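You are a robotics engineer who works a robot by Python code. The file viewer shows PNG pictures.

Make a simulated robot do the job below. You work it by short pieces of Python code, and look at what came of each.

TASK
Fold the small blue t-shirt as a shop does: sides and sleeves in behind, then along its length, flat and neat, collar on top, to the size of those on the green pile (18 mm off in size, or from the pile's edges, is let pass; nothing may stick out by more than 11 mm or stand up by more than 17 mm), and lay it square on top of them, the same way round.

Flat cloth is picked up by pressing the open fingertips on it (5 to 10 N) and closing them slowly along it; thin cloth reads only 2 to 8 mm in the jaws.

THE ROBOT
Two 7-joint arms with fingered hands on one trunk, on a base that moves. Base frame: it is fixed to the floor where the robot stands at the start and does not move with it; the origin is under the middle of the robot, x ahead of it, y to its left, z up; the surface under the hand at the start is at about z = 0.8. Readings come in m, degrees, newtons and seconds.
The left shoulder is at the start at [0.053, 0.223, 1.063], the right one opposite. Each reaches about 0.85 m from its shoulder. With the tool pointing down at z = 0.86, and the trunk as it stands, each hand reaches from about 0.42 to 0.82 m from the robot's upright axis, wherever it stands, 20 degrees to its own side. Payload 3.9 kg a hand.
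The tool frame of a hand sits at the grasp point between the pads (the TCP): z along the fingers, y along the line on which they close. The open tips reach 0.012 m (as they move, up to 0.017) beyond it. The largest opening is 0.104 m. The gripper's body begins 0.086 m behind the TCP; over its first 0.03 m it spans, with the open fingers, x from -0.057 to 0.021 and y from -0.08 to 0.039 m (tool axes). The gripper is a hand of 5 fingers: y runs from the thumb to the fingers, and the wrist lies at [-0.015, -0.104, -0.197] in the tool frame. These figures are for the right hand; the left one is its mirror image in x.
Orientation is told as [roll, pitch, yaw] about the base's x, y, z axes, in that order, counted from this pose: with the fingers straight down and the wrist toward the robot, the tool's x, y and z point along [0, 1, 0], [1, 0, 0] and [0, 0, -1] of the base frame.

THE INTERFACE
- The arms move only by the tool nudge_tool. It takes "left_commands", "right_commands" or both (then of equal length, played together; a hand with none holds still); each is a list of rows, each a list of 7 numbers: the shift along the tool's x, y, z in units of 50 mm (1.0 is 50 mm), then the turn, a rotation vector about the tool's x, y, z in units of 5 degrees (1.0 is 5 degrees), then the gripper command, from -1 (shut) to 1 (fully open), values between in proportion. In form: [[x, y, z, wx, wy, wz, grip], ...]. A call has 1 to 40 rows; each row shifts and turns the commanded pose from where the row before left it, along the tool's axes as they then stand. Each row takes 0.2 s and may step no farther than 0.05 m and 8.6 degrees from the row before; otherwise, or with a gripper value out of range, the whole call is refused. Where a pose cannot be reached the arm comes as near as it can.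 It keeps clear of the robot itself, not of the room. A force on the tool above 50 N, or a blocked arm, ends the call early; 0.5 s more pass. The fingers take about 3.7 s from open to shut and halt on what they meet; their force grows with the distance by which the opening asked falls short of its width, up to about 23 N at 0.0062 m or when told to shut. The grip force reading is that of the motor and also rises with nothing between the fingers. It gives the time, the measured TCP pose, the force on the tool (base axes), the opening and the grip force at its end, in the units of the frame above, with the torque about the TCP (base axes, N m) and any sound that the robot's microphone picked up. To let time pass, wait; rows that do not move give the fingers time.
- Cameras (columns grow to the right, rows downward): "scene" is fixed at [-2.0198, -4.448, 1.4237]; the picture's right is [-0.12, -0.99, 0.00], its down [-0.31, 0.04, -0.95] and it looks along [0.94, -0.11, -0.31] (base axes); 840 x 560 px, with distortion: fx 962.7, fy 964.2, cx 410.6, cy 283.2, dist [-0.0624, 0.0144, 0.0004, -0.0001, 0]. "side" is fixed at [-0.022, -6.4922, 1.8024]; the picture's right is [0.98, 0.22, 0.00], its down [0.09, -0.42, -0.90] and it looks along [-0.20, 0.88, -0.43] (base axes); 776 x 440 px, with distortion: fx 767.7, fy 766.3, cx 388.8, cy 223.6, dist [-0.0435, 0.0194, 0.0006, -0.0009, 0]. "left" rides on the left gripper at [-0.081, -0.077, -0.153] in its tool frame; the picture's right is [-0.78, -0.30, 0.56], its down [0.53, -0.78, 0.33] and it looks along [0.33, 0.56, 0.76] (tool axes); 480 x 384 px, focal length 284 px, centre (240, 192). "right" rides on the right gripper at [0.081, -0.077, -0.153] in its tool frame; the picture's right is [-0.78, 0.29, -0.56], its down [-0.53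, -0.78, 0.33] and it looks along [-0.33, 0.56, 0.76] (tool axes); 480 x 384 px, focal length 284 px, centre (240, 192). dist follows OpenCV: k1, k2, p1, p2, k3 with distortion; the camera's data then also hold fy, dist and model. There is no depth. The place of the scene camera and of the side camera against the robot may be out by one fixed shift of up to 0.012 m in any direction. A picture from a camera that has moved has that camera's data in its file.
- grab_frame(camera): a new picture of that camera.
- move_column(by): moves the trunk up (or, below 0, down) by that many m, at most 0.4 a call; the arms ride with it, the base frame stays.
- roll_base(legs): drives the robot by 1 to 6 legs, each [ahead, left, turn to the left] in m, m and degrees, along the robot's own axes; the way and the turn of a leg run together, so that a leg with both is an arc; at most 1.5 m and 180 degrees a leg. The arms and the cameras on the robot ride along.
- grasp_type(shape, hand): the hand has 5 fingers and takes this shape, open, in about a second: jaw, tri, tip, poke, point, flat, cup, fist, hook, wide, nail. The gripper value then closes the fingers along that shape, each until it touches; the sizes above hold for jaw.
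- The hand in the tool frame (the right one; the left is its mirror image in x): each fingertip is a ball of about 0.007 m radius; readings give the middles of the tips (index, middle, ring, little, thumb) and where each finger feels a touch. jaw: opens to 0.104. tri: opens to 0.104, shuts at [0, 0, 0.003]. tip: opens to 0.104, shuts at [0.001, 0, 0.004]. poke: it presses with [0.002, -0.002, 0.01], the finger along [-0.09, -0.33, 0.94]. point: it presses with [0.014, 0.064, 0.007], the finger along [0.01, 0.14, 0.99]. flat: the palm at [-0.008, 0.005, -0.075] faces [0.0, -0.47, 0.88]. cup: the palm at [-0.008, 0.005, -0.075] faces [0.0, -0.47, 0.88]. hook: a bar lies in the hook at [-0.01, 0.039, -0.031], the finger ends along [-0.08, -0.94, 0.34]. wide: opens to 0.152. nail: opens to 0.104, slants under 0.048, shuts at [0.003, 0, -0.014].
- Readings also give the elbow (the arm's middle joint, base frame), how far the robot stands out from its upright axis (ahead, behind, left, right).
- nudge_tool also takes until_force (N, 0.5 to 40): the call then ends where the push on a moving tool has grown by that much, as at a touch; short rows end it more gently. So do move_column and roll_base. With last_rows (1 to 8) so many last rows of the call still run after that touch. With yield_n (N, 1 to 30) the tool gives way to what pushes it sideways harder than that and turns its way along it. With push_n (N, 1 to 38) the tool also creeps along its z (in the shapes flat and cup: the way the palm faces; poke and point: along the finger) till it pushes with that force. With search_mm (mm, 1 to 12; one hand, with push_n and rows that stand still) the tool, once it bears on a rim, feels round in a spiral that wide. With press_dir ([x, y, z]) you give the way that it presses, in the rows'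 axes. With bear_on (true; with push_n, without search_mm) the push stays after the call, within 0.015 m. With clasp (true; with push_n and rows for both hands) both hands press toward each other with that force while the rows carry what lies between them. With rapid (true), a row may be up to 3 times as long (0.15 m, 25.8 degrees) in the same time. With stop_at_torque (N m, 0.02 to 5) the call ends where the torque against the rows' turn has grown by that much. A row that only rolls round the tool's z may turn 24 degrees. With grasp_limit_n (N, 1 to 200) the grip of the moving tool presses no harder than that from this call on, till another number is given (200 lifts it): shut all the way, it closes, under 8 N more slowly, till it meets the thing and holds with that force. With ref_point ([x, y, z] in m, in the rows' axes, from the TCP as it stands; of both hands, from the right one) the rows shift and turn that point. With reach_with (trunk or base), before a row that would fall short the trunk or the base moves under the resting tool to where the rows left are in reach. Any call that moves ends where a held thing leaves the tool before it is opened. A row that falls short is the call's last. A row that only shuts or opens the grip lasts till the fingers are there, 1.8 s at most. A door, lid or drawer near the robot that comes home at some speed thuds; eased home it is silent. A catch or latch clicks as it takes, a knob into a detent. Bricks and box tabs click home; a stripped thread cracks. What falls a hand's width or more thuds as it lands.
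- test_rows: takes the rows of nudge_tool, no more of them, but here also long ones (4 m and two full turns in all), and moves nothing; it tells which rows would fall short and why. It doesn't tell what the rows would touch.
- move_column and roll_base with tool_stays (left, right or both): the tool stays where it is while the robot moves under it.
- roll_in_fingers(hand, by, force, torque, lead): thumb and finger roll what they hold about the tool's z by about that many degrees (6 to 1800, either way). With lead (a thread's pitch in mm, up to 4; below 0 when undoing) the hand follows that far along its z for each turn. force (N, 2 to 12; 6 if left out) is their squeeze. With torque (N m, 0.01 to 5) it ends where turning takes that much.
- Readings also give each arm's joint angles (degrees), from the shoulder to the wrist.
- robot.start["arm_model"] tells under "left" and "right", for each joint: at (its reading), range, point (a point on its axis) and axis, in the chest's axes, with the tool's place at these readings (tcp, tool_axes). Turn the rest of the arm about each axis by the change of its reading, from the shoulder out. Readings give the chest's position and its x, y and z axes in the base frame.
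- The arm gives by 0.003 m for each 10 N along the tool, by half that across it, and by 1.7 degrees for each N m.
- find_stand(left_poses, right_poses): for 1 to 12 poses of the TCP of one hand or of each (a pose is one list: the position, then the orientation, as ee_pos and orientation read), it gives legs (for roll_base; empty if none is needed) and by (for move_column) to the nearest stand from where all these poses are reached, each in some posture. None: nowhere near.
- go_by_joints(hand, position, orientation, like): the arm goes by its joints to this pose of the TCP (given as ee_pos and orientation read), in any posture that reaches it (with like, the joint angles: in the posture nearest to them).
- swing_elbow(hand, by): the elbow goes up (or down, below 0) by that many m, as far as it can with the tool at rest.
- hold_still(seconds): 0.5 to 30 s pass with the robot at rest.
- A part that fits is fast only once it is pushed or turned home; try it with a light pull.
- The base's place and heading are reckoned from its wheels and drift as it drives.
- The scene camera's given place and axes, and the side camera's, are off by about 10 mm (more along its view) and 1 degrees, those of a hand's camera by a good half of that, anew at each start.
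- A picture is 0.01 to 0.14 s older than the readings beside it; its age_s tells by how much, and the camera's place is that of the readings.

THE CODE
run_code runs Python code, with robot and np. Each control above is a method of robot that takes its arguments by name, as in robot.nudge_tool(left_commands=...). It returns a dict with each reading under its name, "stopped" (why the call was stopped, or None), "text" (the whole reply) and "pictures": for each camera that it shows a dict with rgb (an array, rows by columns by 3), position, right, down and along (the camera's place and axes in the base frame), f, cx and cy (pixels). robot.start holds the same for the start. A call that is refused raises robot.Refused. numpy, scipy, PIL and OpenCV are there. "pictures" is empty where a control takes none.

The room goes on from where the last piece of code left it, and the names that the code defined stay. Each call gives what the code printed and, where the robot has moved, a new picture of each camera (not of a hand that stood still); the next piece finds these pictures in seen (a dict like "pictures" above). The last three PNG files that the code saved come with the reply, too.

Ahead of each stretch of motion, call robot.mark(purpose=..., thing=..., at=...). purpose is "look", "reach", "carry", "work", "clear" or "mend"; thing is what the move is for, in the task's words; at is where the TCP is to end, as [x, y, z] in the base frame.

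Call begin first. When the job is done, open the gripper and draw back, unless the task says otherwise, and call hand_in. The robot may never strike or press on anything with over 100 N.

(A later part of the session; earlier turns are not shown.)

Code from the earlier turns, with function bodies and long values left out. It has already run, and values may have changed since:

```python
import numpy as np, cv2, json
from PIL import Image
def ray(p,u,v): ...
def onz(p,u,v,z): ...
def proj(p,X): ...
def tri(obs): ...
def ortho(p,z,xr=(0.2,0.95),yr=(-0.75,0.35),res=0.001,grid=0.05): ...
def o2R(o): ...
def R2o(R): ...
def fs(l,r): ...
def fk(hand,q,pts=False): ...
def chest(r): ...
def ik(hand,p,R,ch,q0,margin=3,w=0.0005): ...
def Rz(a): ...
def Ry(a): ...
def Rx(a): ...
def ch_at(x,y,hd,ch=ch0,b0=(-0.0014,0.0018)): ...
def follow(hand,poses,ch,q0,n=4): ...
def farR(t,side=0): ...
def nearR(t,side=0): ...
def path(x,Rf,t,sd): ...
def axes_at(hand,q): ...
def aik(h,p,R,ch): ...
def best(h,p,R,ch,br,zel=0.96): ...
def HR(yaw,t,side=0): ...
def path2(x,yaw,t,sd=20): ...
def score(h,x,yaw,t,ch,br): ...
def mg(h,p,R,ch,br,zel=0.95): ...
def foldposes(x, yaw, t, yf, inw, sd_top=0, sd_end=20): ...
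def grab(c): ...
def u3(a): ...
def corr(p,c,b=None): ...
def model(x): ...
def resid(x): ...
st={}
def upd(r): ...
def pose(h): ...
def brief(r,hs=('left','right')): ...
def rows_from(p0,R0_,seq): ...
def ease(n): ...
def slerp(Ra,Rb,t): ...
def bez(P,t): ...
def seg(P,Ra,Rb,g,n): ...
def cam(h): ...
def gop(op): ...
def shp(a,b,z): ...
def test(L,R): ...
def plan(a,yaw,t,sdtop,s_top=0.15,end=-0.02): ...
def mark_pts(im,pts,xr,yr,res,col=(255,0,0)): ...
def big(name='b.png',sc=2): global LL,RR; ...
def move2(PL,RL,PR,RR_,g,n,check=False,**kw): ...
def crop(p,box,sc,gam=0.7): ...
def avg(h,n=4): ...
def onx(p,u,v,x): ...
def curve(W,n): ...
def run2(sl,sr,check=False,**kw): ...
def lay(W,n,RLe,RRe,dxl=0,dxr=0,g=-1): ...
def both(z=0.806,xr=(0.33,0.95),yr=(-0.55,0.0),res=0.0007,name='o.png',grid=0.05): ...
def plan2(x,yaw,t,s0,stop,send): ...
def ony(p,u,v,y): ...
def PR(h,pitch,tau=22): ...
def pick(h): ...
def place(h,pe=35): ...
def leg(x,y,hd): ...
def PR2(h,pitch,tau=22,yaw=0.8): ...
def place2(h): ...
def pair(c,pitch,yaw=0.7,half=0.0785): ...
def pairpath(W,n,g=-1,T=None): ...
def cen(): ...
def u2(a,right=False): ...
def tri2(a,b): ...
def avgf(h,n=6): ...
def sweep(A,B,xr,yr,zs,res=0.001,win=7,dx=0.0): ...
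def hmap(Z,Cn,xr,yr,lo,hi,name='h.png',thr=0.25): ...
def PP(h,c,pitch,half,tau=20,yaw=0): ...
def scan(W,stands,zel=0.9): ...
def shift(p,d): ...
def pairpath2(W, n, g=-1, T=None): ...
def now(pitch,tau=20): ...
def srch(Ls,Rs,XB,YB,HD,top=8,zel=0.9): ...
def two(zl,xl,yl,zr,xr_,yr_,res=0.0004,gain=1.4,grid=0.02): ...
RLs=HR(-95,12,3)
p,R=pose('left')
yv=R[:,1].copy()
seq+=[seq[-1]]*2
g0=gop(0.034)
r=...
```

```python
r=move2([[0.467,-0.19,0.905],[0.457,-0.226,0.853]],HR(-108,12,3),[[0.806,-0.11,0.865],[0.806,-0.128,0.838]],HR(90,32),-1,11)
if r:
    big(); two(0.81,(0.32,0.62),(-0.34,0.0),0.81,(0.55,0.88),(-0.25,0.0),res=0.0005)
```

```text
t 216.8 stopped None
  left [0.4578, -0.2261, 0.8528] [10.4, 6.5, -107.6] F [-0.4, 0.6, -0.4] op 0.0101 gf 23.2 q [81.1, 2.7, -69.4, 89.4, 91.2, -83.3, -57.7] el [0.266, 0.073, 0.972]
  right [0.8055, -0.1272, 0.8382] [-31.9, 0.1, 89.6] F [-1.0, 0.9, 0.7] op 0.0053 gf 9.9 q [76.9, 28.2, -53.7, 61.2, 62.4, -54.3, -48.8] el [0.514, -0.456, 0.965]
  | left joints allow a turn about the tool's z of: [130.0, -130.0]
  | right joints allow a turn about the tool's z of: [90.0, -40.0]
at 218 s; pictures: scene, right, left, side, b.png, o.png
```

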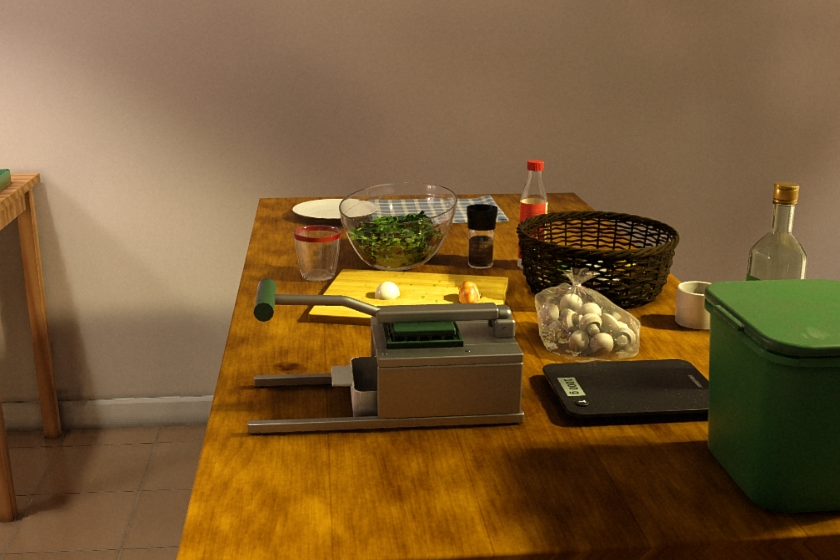

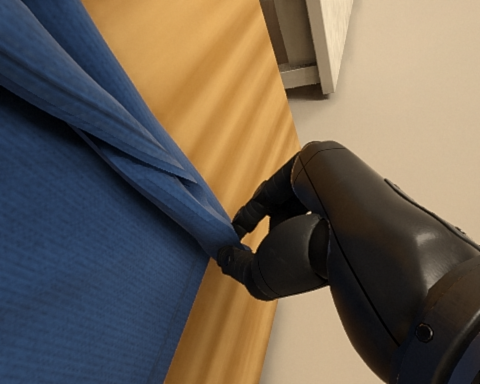

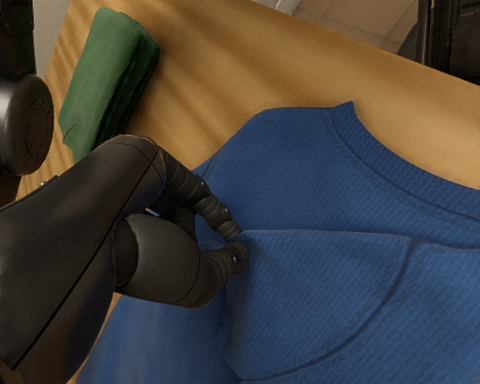

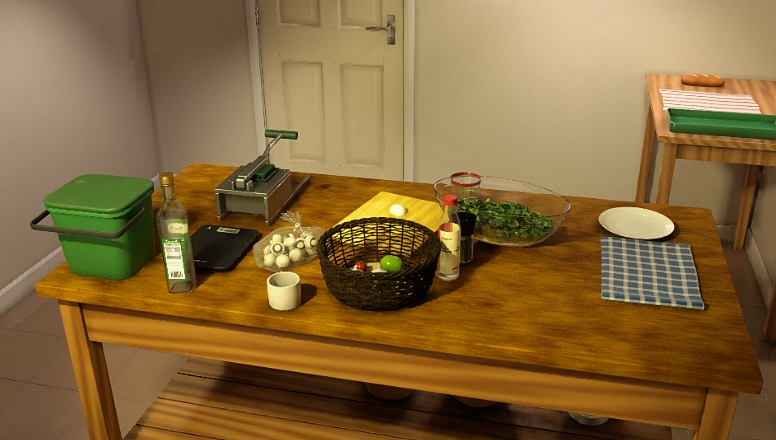

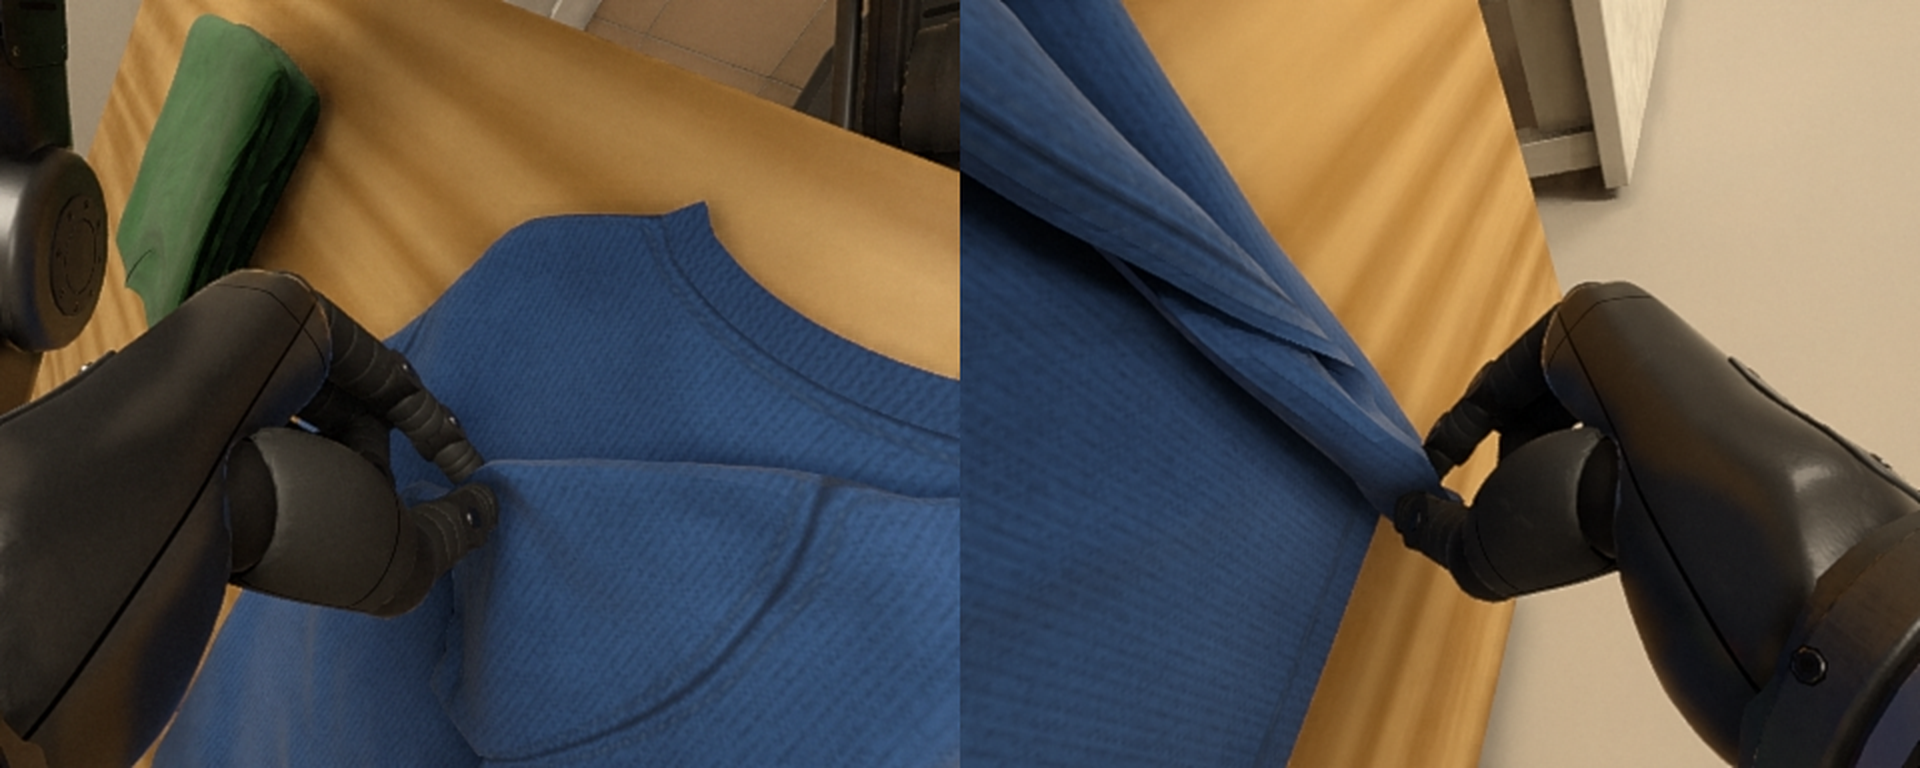

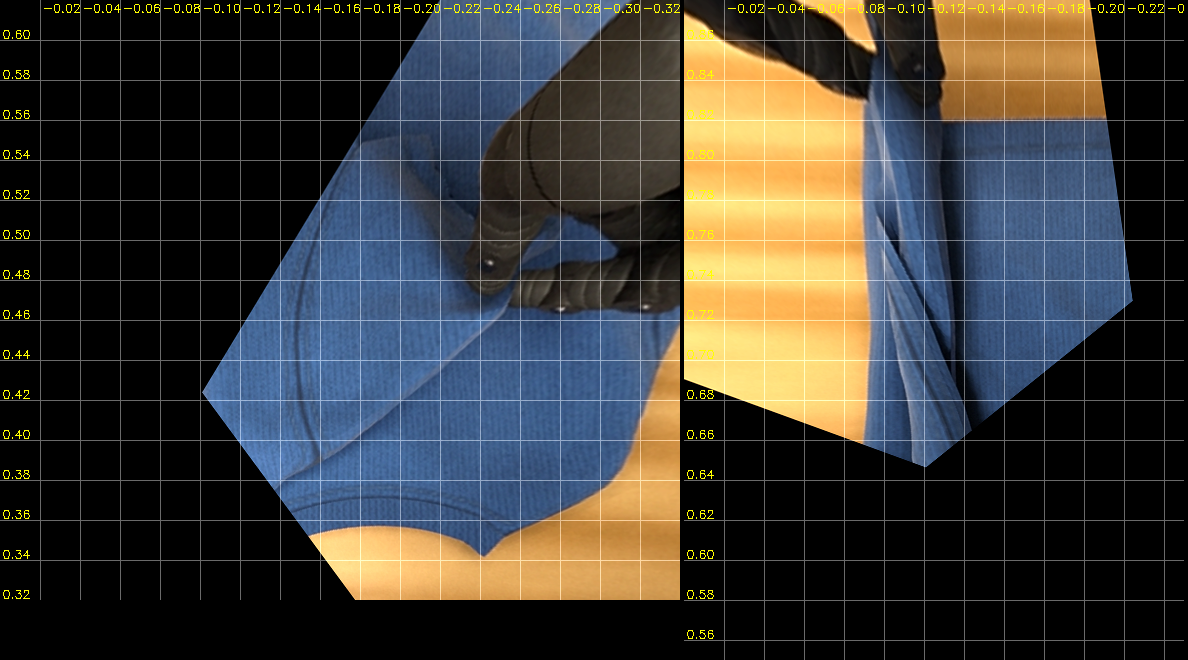

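```python
r=move2([[0.457,-0.231,0.829]],HR(-110,12,3),[[0.806,-0.131,0.825]],HR(90,32),-1,5)
robot.mark(purpose='clear',thing='blue t-shirt',at=[0.47,-0.24,0.92])
pl,Rl=pose('left');pr,Rr=pose('right');g=gop(0.03)
sl=[(pl+[0,-0.002*k,0.0005*k],Rl,g) for k in range(1,6)];sr=[(pr+[0,-0.002*k,0.0005*k],Rr,g) for k in range(1,6)]
sl+=seg([sl[-1][0],[0.457,-0.245,0.88],[0.47,-0.24,0.94]],Rl,HR(-90,12),g,9)
sr+=seg([sr[-1][0],[0.803,-0.155,0.86],[0.80,-0.20,0.93]],Rr,HR(90,32),g,9)
r=run2(sl,sr)
big(); two(0.81,(0.32,0.70),(-0.40,0.0),0.81,(0.50,0.88),(-0.35,0.0),res=0.0005)
```

```text
t 223.8 stopped None
  left [0.4562, -0.2313, 0.8288] [10.1, 6.5, -109.7] F [-0.5, 0.3, -0.7] op 0.0101 gf 23.5 q [78.9, 2.1, -71.0, 88.3, 90.1, -82.5, -60.7] el [0.264, 0.068, 0.959]
  right [0.806, -0.1312, 0.8253] [-31.8, 0.0, 90.1] F [-1.0, 1.2, 0.7] op 0.0053 gf 10.3 q [75.6, 28.6, -53.5, 60.9, 63.0, -53.1, -50.3] el [0.512, -0.459, 0.959]
  | left joints allow a turn about the tool's z of: [100.0, -130.0]
  | right joints allow a turn about the tool's z of: [90.0, -40.0]
t 227.2 stopped None
  left [0.47, -0.2402, 0.9407] [12.0, 0.1, -90.1] F [-0.5, -0.2, -0.4] op 0.0308 gf 0.0 q [86.9, 2.9, -62.7, 93.1, 90.1, -79.8, -36.5] el [0.272, 0.079, 1.006]
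  right [0.7995, -0.2008, 0.9295] [-31.9, -0.1, 90.1] F [-0.7, 1.0, 0.3] op 0.0315 gf 0.0 q [81.7, 39.8, -50.5, 72.9, 69.6, -64.9, -48.4] el [0.519, -0.519, 1.0]
  | left joints allow a turn about the tool's z of: [100.0, -170.0]
  | right joints allow a turn about the tool's z of: [140.0, -60.0]
at 227 s; pictures: scene, right, left, side, b.png, o.png
```

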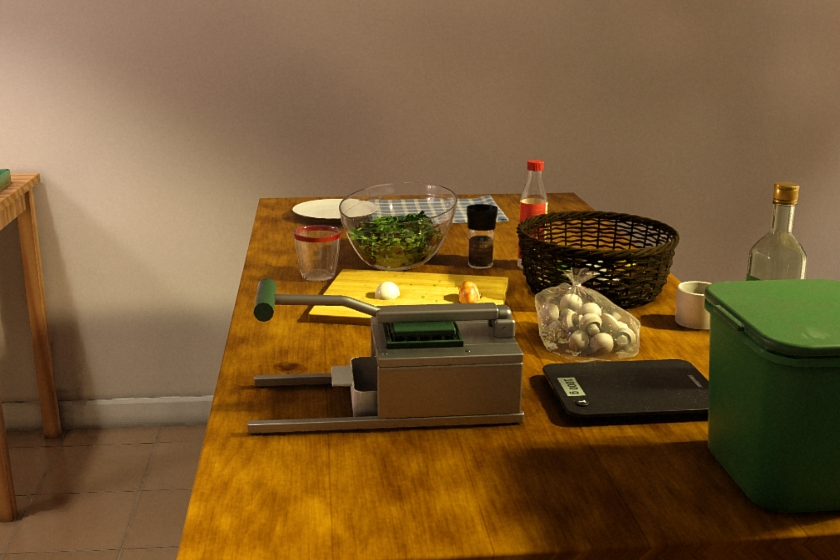

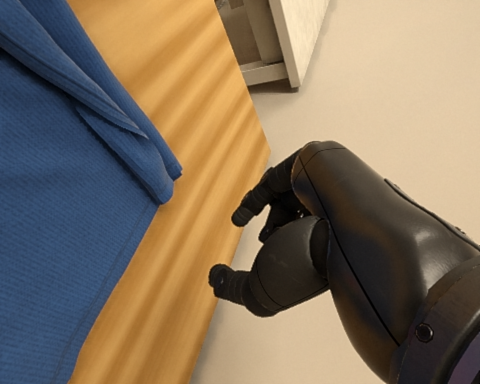

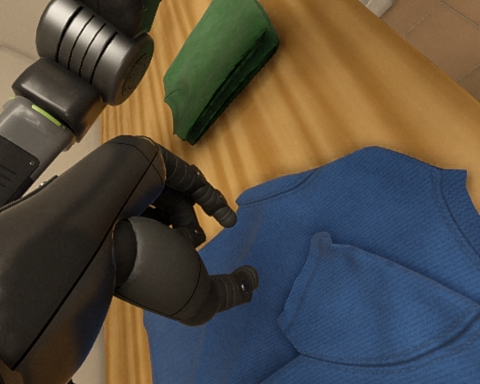

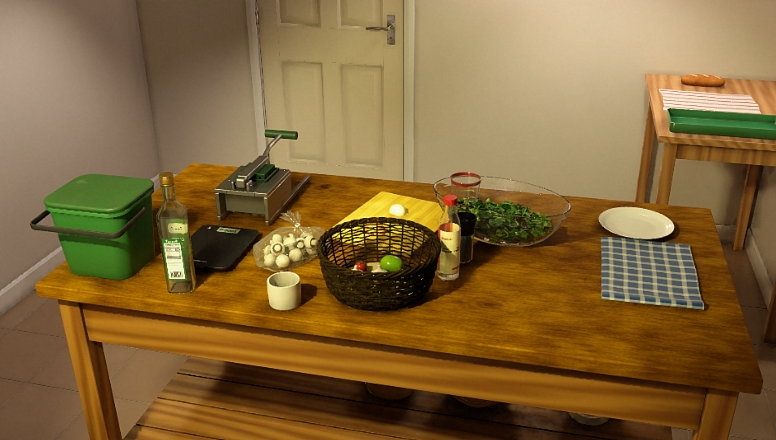

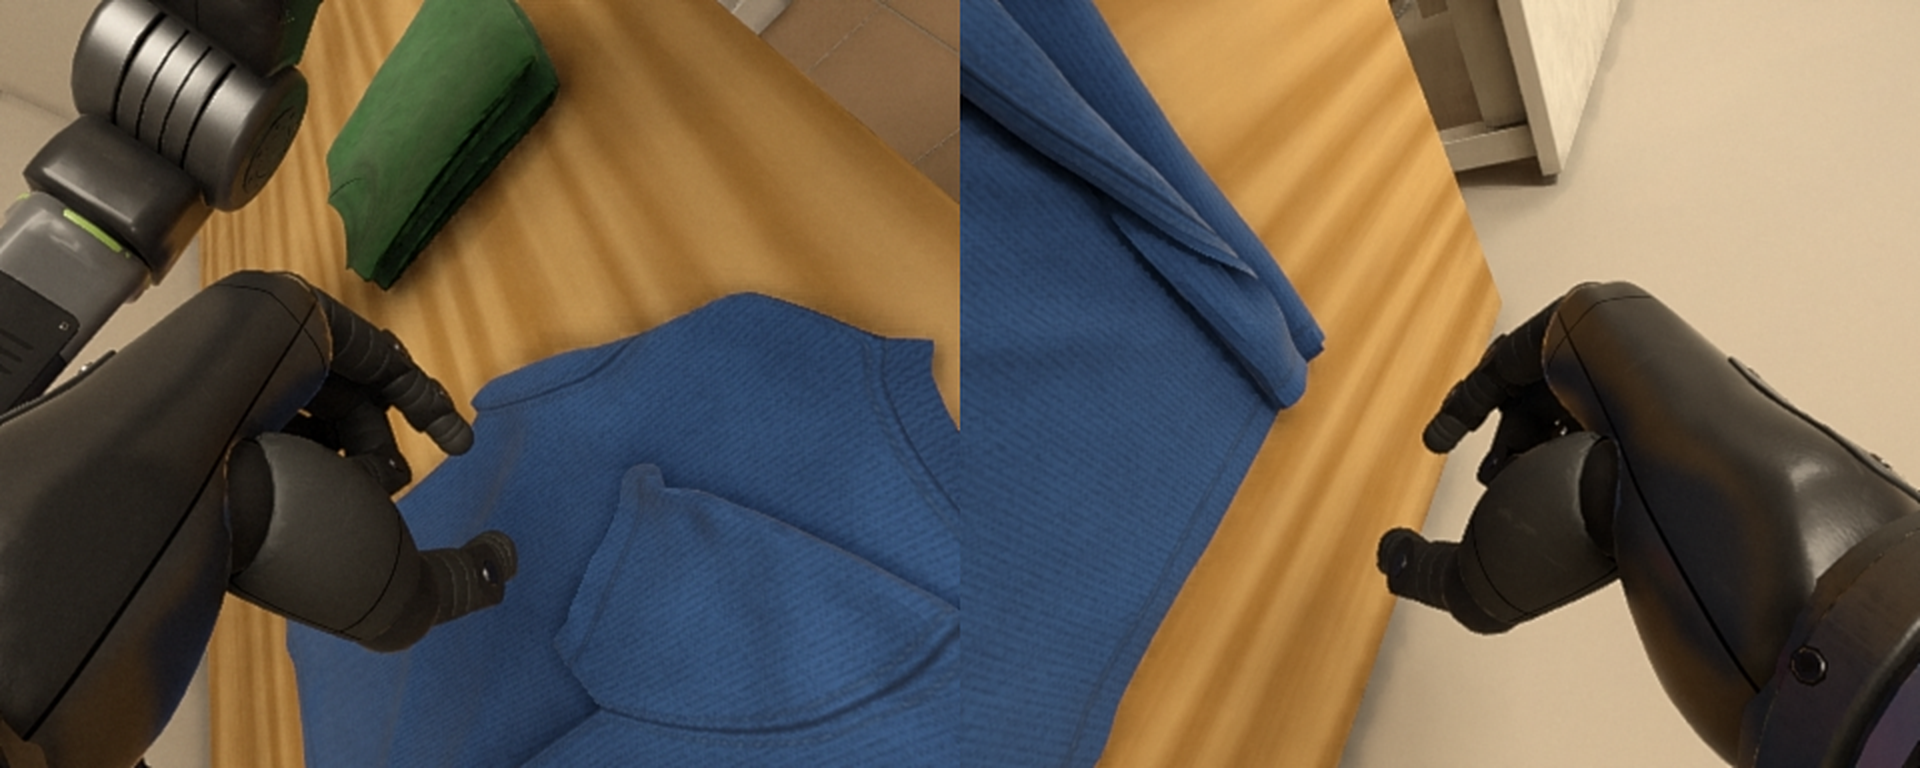

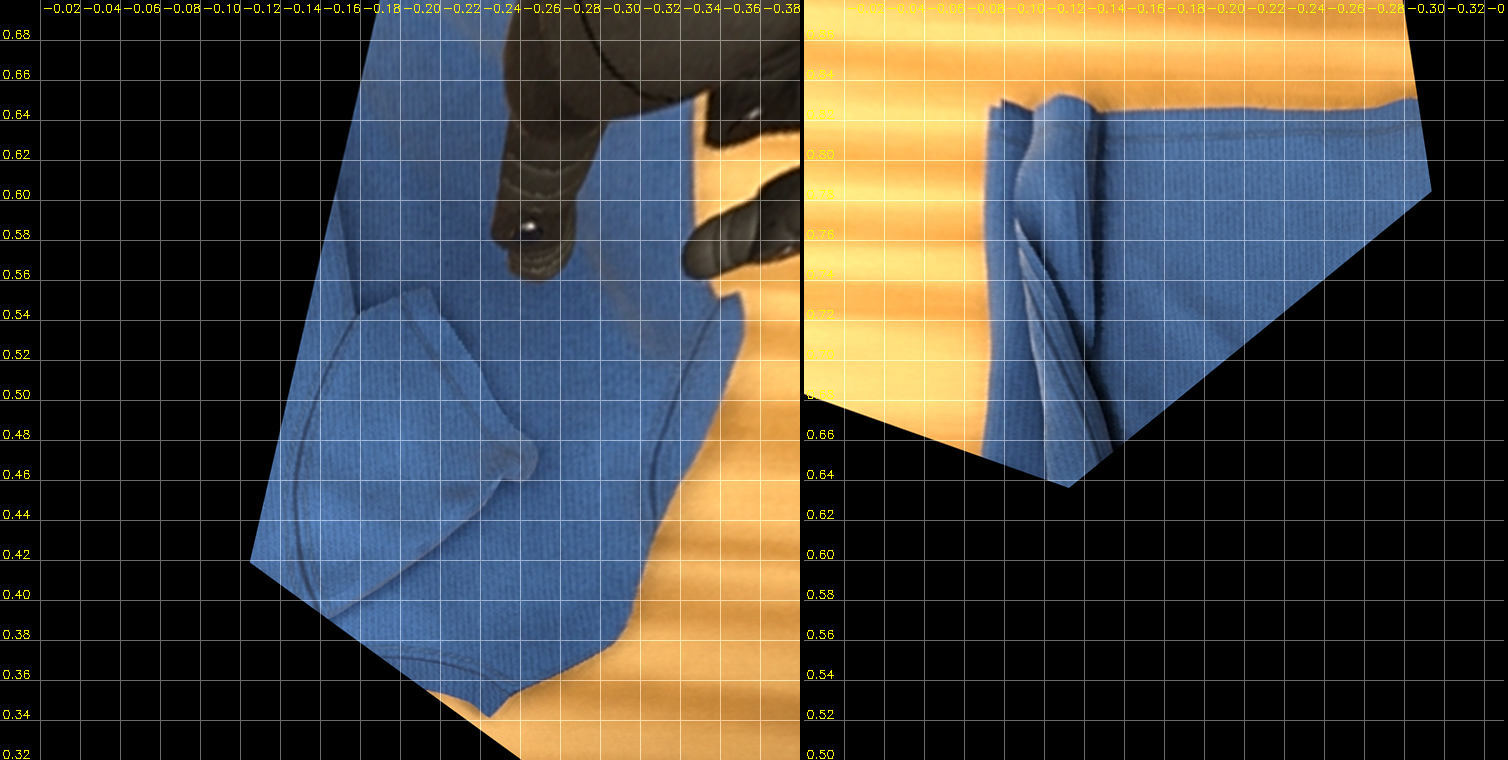

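```python
R1=avg('right',6)
robot.mark(purpose='mend',thing='turned-back hem edge of the blue t-shirt',at=[0.795,-0.12,0.865])
p,R=pose('right')
r=robot.nudge_tool(right_commands=rows_from(p,R,seg([p,[0.797,-0.13,0.92],[0.797,-0.112,0.868]],R,HR(90,28),gop(0.022),8)));brief(r)
R2=avg('right',6)
def enh(im,g=1.8): return np.clip(im.astype('f4')*g,0,255).astype('u1')
Image.fromarray(np.hstack([enh(R1['rgb'][0:260,0:260]),enh(R2['rgb'][60:320,20:280])])).resize((2080,1040),Image.BICUBIC).save('c.png')
xr=(0.66,0.85);yr=(-0.2,-0.05)
Z,Cn=sweep(R1,R2,xr,yr,np.arange(0.796,0.85,0.001),win=3)
hmap(Z,Cn,xr,yr,0.798,0.84,thr=0.15)
```

```text
t 229.2 stopped None
  left [0.4699, -0.2403, 0.9406] [12.0, 0.0, -90.2] F [-0.5, -0.3, -0.5] op 0.0308 gf 0.0 q [86.9, 2.8, -62.7, 93.1, 90.0, -79.8, -36.4] el [0.272, 0.079, 1.006]
  right [0.7972, -0.1113, 0.8682] [-28.4, 0.1, 90.1] F [-0.8, 0.9, 0.6] op 0.0224 gf 0.1 q [81.3, 25.5, -53.4, 58.0, 65.1, -59.5, -48.4] el [0.518, -0.438, 0.985]
  | right joints allow a turn about the tool's z of: [100.0, -30.0]
at 229 s; pictures: scene, right, side, h.png
```

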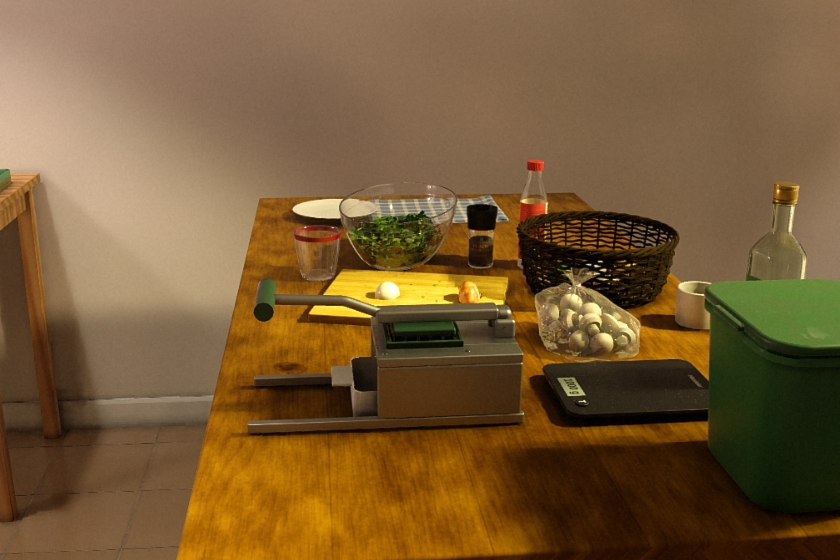

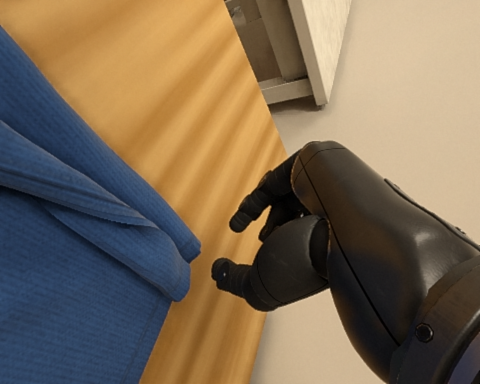

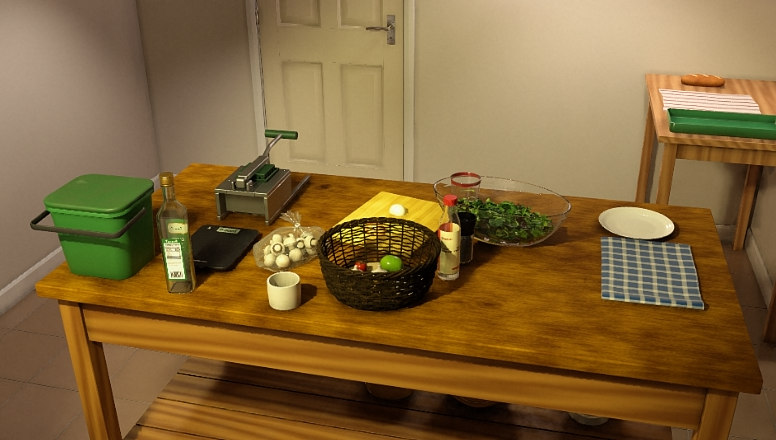

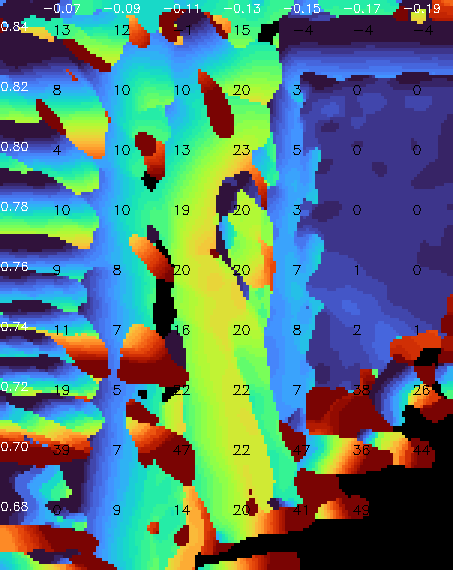

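```python
im=np.hstack([enh(R1['rgb'][20:240,0:220],2.0),enh(R2['rgb'][100:320,0:220],2.0)])
Image.fromarray(im).resize((1760,880),Image.BICUBIC).save('z.png')
```

```text
at 229 s; pictures: z.png
```

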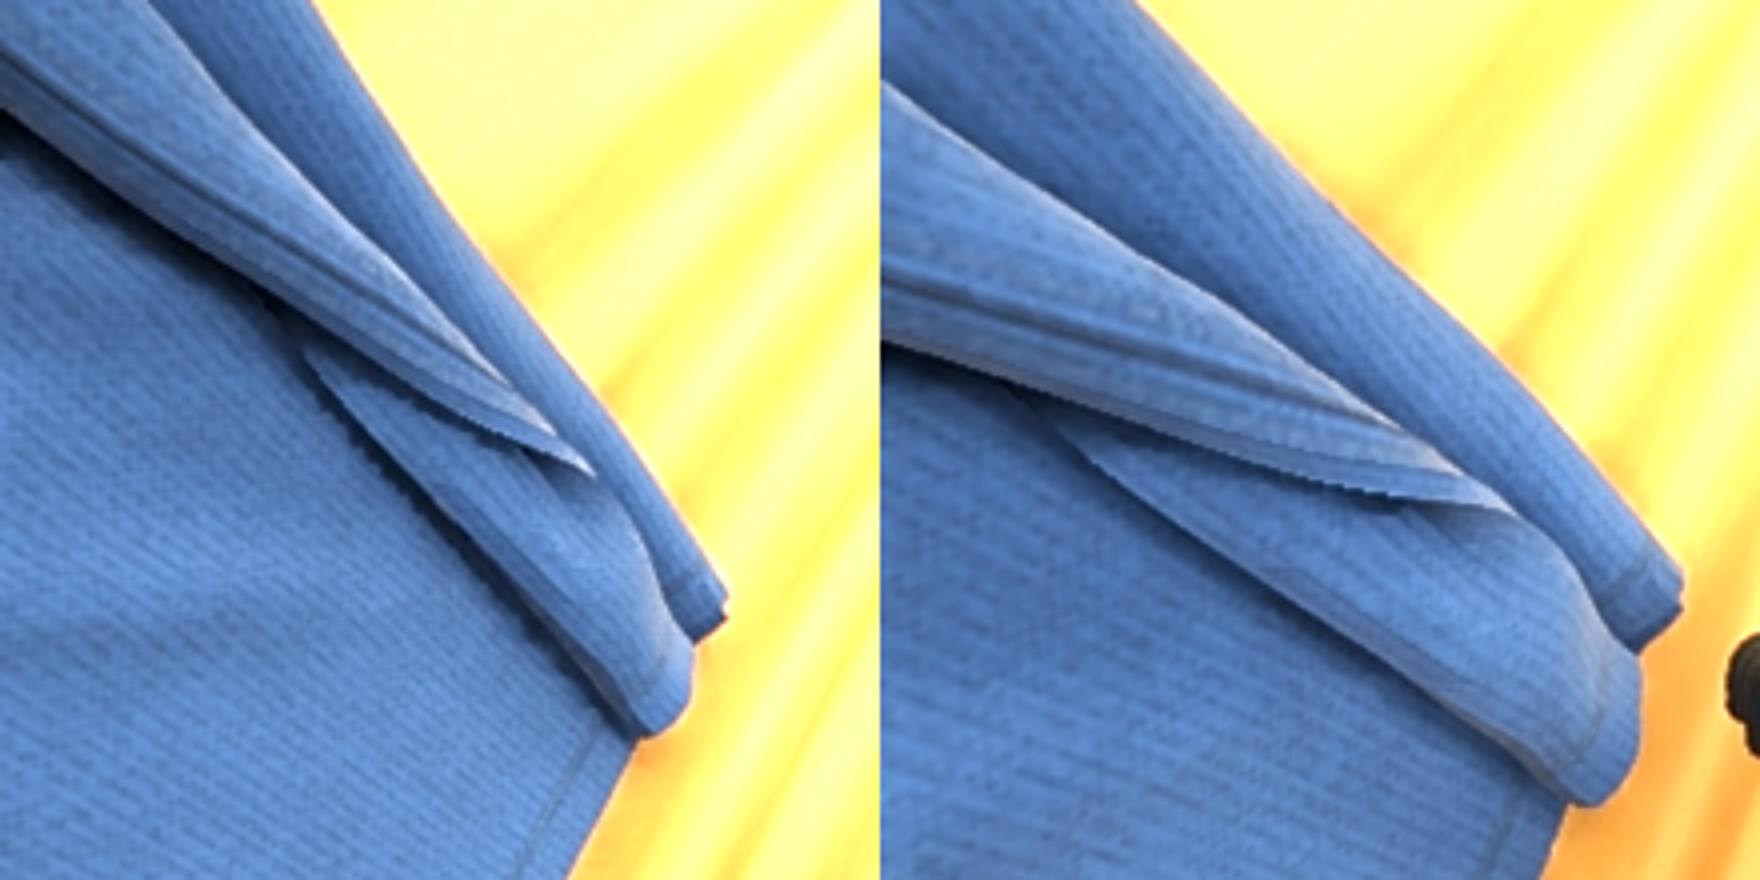

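```python
p,R=pose('right');Rs=HR(90,28,-15);tipi=np.array(st['right_fingertips'][0]);print(tipi,Rs@tipi,Rs@np.array(st['right_fingertips'][4]))
T=lambda b:np.array(b)-Rs@tipi
g=gop(0.022)
robot.mark(purpose='mend',thing='turned-back hem edge of the blue t-shirt',at=list(map(float,T([0.795,-0.175,0.819]))))
s=seg([p,T([0.795,-0.097,0.845]),T([0.795,-0.099,0.825])],R,Rs,g,7)
s+=[(T(b),Rs,g) for b in [[0.795,-0.103,0.821],[0.795,-0.109,0.819],[0.795,-0.116,0.8185],[0.795,-0.124,0.8185],[0.795,-0.132,0.819],[0.795,-0.139,0.819]]]
print(test(None,s))
r=robot.nudge_tool(right_commands=rows_from(p,R,s));brief(r)
RR=avg('right',3);Image.fromarray(enh(RR['rgb'][80:340,40:300],1.8)).resize((1040,1040),Image.BICUBIC).save('z.png')
```

```text
[-0.0005  0.0172  0.0047] [ 0.00264799  0.01560062 -0.0082334 ] [ 0.00172585 -0.01908242  0.00219381]
every row is in reach
t 232.2 stopped None
  left [0.4699, -0.2404, 0.9405] [12.0, 0.0, -90.2] F [-0.6, -0.2, -0.4] op 0.0308 gf 0.0 q [86.9, 2.9, -62.7, 93.1, 90.0, -79.8, -36.4] el [0.272, 0.079, 1.006]
  right [0.7918, -0.1543, 0.8272] [-27.8, 14.8, 89.8] F [-0.4, 1.3, 1.2] op 0.0224 gf 0.1 q [82.3, 26.3, -60.8, 57.8, 61.3, -66.8, -47.8] el [0.52, -0.441, 0.988]
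  | right joints allow a turn about the tool's z of: [120.0, -30.0]
at 233 s; pictures: scene, right, side, z.png
```

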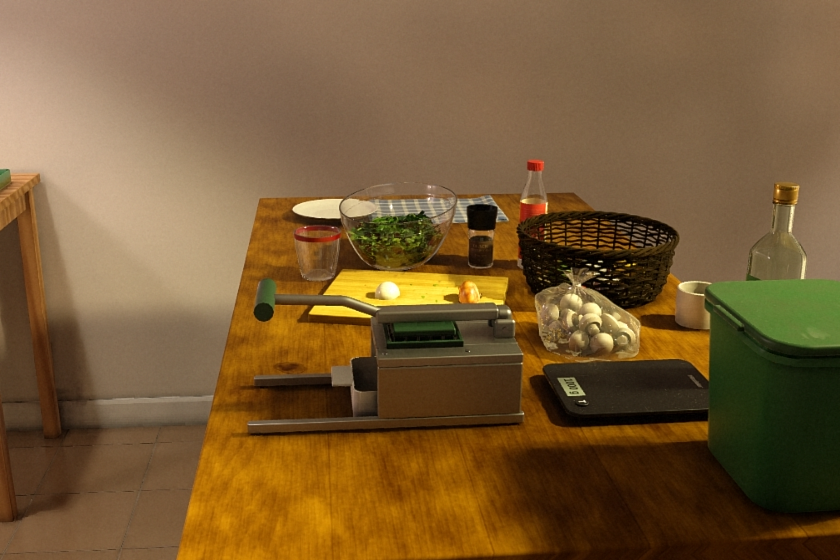

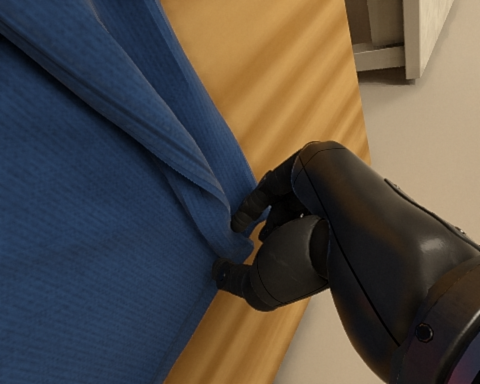

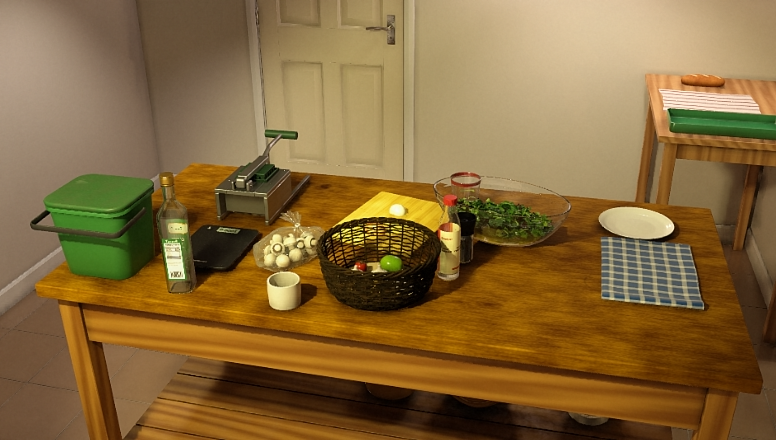

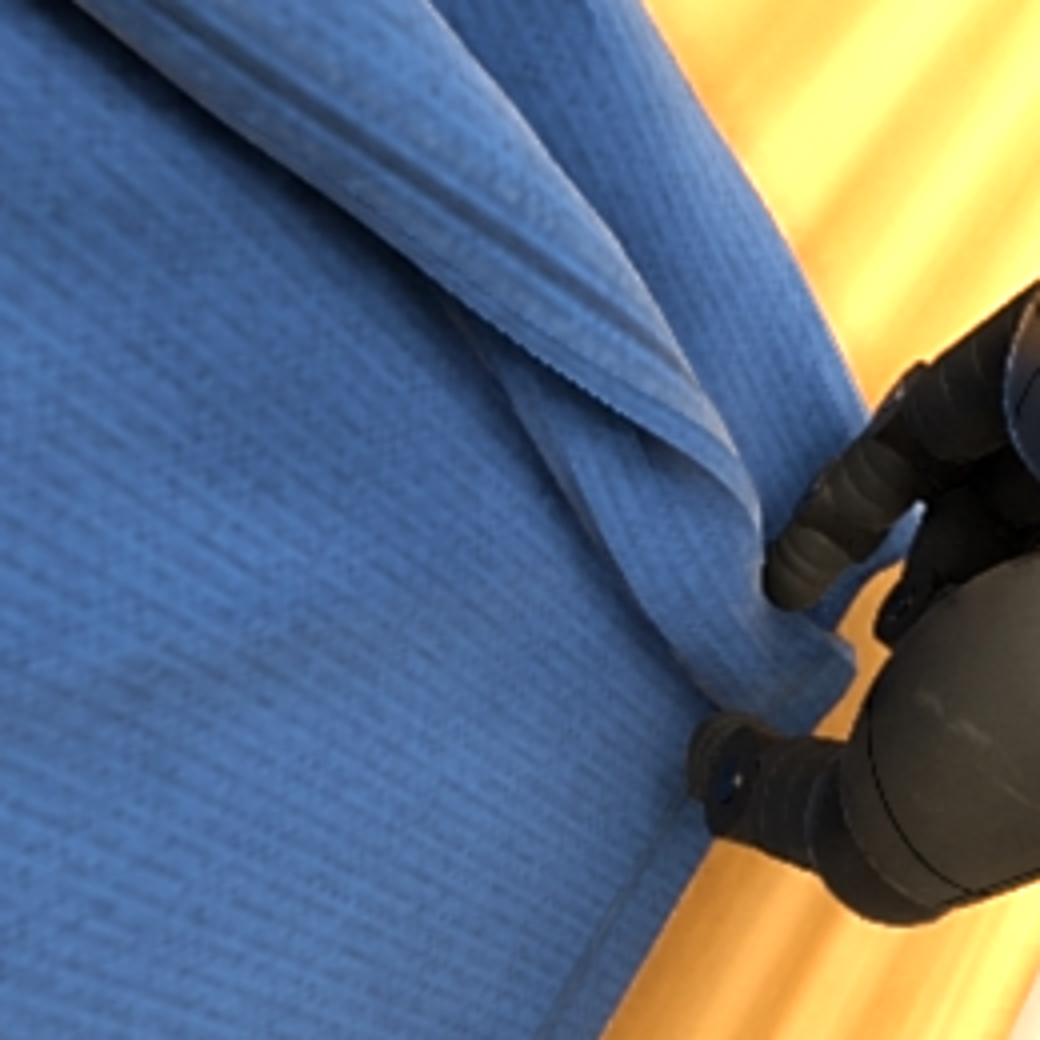

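```python
p,R=pose('right')
s=[(T(b),Rs,g) for b in [[0.795,-0.146,0.819],[0.795,-0.153,0.819],[0.796,-0.160,0.819],[0.797,-0.167,0.819],[0.798,-0.174,0.820],[0.798,-0.180,0.823],[0.798,-0.185,0.83],[0.798,-0.188,0.84],[0.798,-0.19,0.852],[0.798,-0.19,0.862]]]
r=robot.nudge_tool(right_commands=rows_from(p,R,s));brief(r)
RR=avg('right',3);Image.fromarray(enh(RR['rgb'][0:384,0:384],1.8)).resize((1152,1152),Image.BICUBIC).save('z.png')
Image.fromarray(enh(ortho(RR,0.808,(0.62,0.87),(-0.33,-0.05),0.0004,0.02),1.6)).save('o.png')
```

```text
t 235.1 stopped None
  left [0.4699, -0.2402, 0.9404] [12.0, 0.0, -90.2] F [-0.5, -0.2, -0.4] op 0.0308 gf 0.1 q [86.9, 2.9, -62.7, 93.1, 90.0, -79.8, -36.5] el [0.272, 0.079, 1.006]
  right [0.7959, -0.2061, 0.8699] [-27.8, 14.8, 89.8] F [-0.5, 1.0, 1.3] op 0.0224 gf 0.1 q [83.6, 33.9, -57.6, 65.1, 64.3, -72.5, -49.2] el [0.523, -0.484, 1.001]
  | right joints allow a turn about the tool's z of: [140.0, -40.0]
at 235 s; pictures: scene, right, side, z.png, o.png
```

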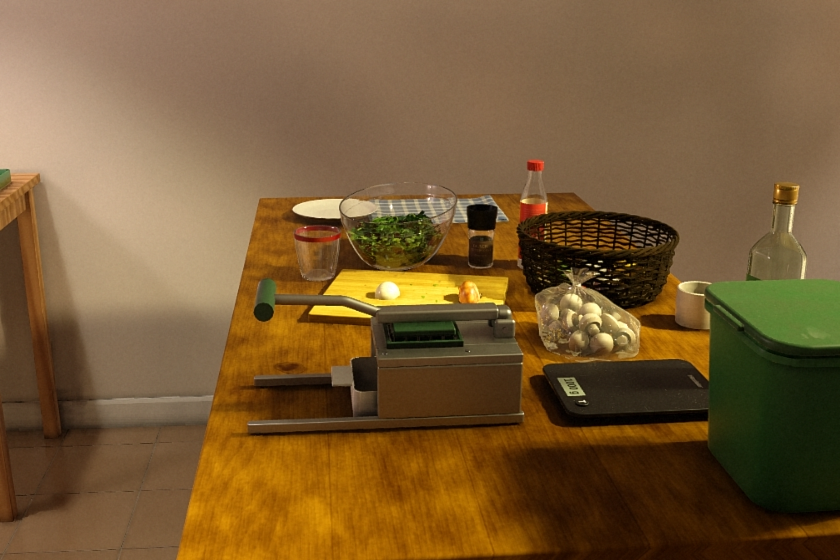

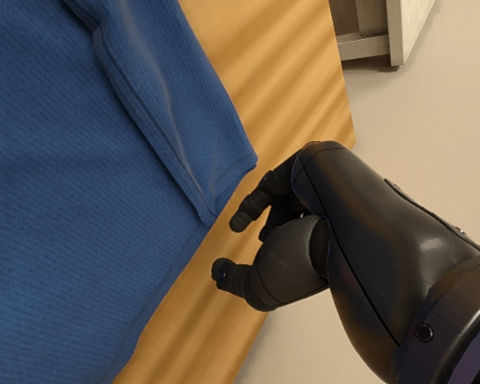

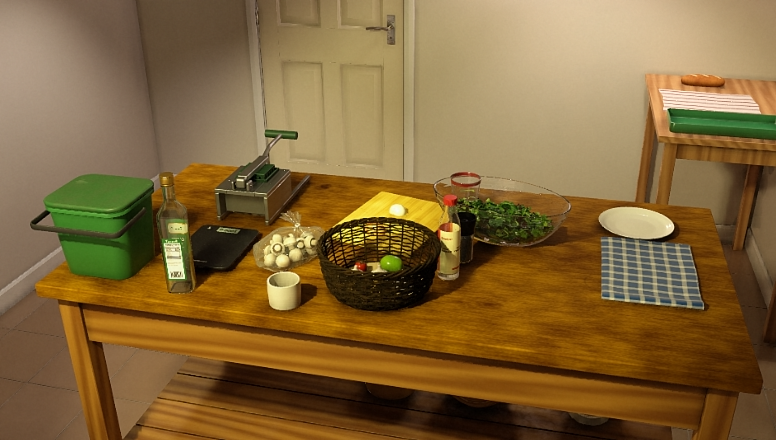

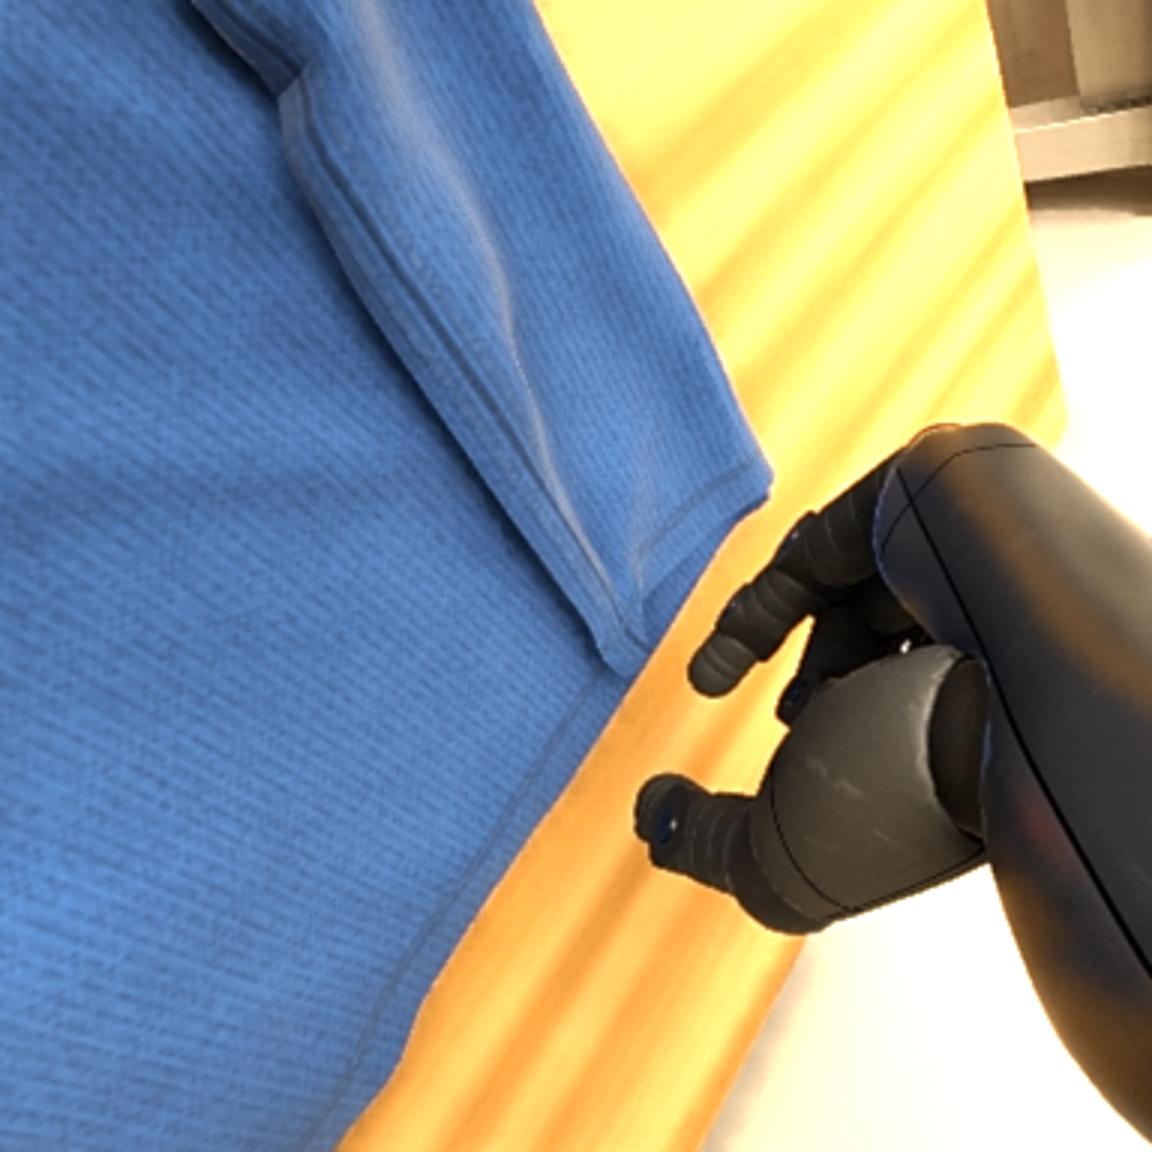

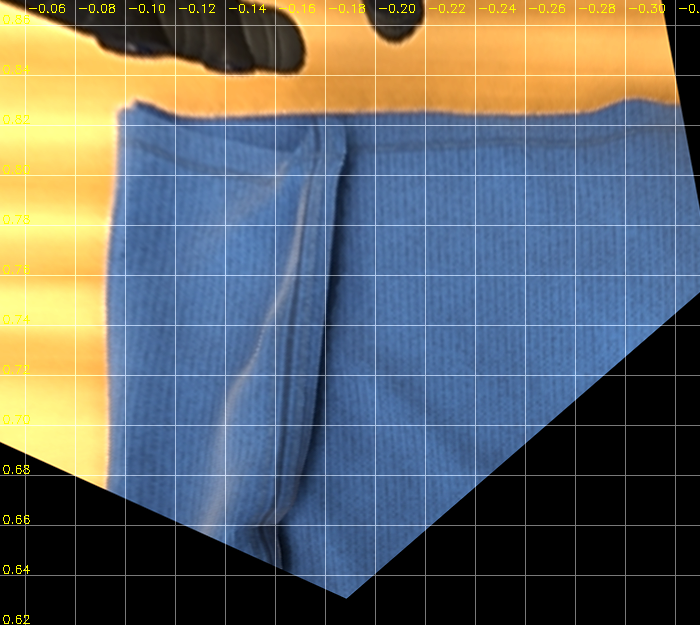

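```python
Ls=[([0.575,-0.345,0.815],HR(-90,12)),([0.575,-0.28,0.89],HR(-90,12)),([0.575,-0.20,0.83],HR(-90,12)),([0.50,-0.31,0.83],HR(-90,12)),([0.48,-0.36,0.815],HR(-90,12)),([0.455,-0.14,0.835],HR(-70,12))]
Rs_=[([0.805,-0.345,0.814],HR(90,30)),([0.805,-0.19,0.825],HR(90,30))]
srch(Ls,Rs_,[0.0507],[-0.2956],[28.8])
srch(Ls,Rs_,[0.0507],[-0.2956,-0.33,-0.36,-0.40],[10,14,18,22,26])
```

```text
(-1, 127, 0.0507, -0.2956, 28.8, [-1, -1, 22, 18, -1, 36], [66, 65])
(28, 237, 0.0507, -0.36, 18, [28, 37, 46, 41, 36, 29], [59, 33])
(27, 237, 0.0507, -0.4, 22, [27, 35, 43, 42, 37, 35], [60, 33])
(24, 234, 0.0507, -0.33, 14, [30, 39, 49, 42, 36, 24], [55, 30])
(24, 231, 0.0507, -0.33, 18, [24, 33, 43, 37, 31, 27], [61, 39])
(23, 228, 0.0507, -0.2956, 14, [25, 34, 45, 37, 30, 23], [57, 37])
(22, 232, 0.0507, -0.36, 22, [22, 31, 39, 36, 31, 32], [65, 42])
(21, 230, 0.0507, -0.4, 26, [21, 29, 36, 36, 31, 39], [67, 42])
(20, 225, 0.0507, -0.36, 14, [34, 43, 52, 43, 41, 25], [51, 20])
at 235 s; pictures: none, as the robot has not moved
```

```python
robot.mark(purpose='reach',thing='right side of the blue t-shirt',at=[0.575,-0.345,0.865])
r=robot.roll_base(legs=[leg(0.05,-0.345,19)]); brief(r); print(st['robot x, y, heading'])
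r=move2([[0.56,-0.345,0.92],[0.572,-0.343,0.868]],HR(-90,12),[[0.80,-0.35,0.88],[0.803,-0.343,0.866]],HR(90,30),gop(0.024),10)
if r:
    big(); two(0.808,(0.40,0.70),(-0.46,-0.20),0.808,(0.64,0.88),(-0.42,-0.12))
```

```text
t 236.6 stopped None
  left [0.4722, -0.3628, 0.9406] [12.0, 0.1, -99.9] F [-0.5, -0.1, -0.3] op 0.0308 gf 0.0 q [87.0, 2.8, -62.8, 93.1, 90.0, -79.8, -36.4] el [0.331, -0.014, 1.006]
  right [0.799, -0.384, 0.8703] [-27.8, 14.7, 80.1] F [-0.4, 1.0, 1.4] op 0.0224 gf 0.0 q [83.5, 34.1, -57.6, 65.4, 64.3, -72.5, -49.1] el [0.483, -0.611, 1.001]
[0.047, -0.3461, 18.8]
t 239.1 stopped None
  left [0.5721, -0.3416, 0.8675] [11.9, 0.1, -89.9] F [-0.5, 0.0, -0.4] op 0.0224 gf 0.1 q [82.6, -0.9, -65.3, 72.7, 83.5, -73.1, -46.5] el [0.332, -0.036, 0.982]
  right [0.8035, -0.3416, 0.8656] [-30.0, 0.2, 90.1] F [-0.8, 0.9, 0.3] op 0.0239 gf 0.0 q [77.2, 34.3, -49.8, 64.8, 75.4, -61.8, -63.1] el [0.475, -0.616, 0.974]
  | left joints allow a turn about the tool's z of: [50.0, -160.0]
  | right joints allow a turn about the tool's z of: [70.0, -50.0]
at 239 s; pictures: scene, right, left, side, b.png, o.png
```

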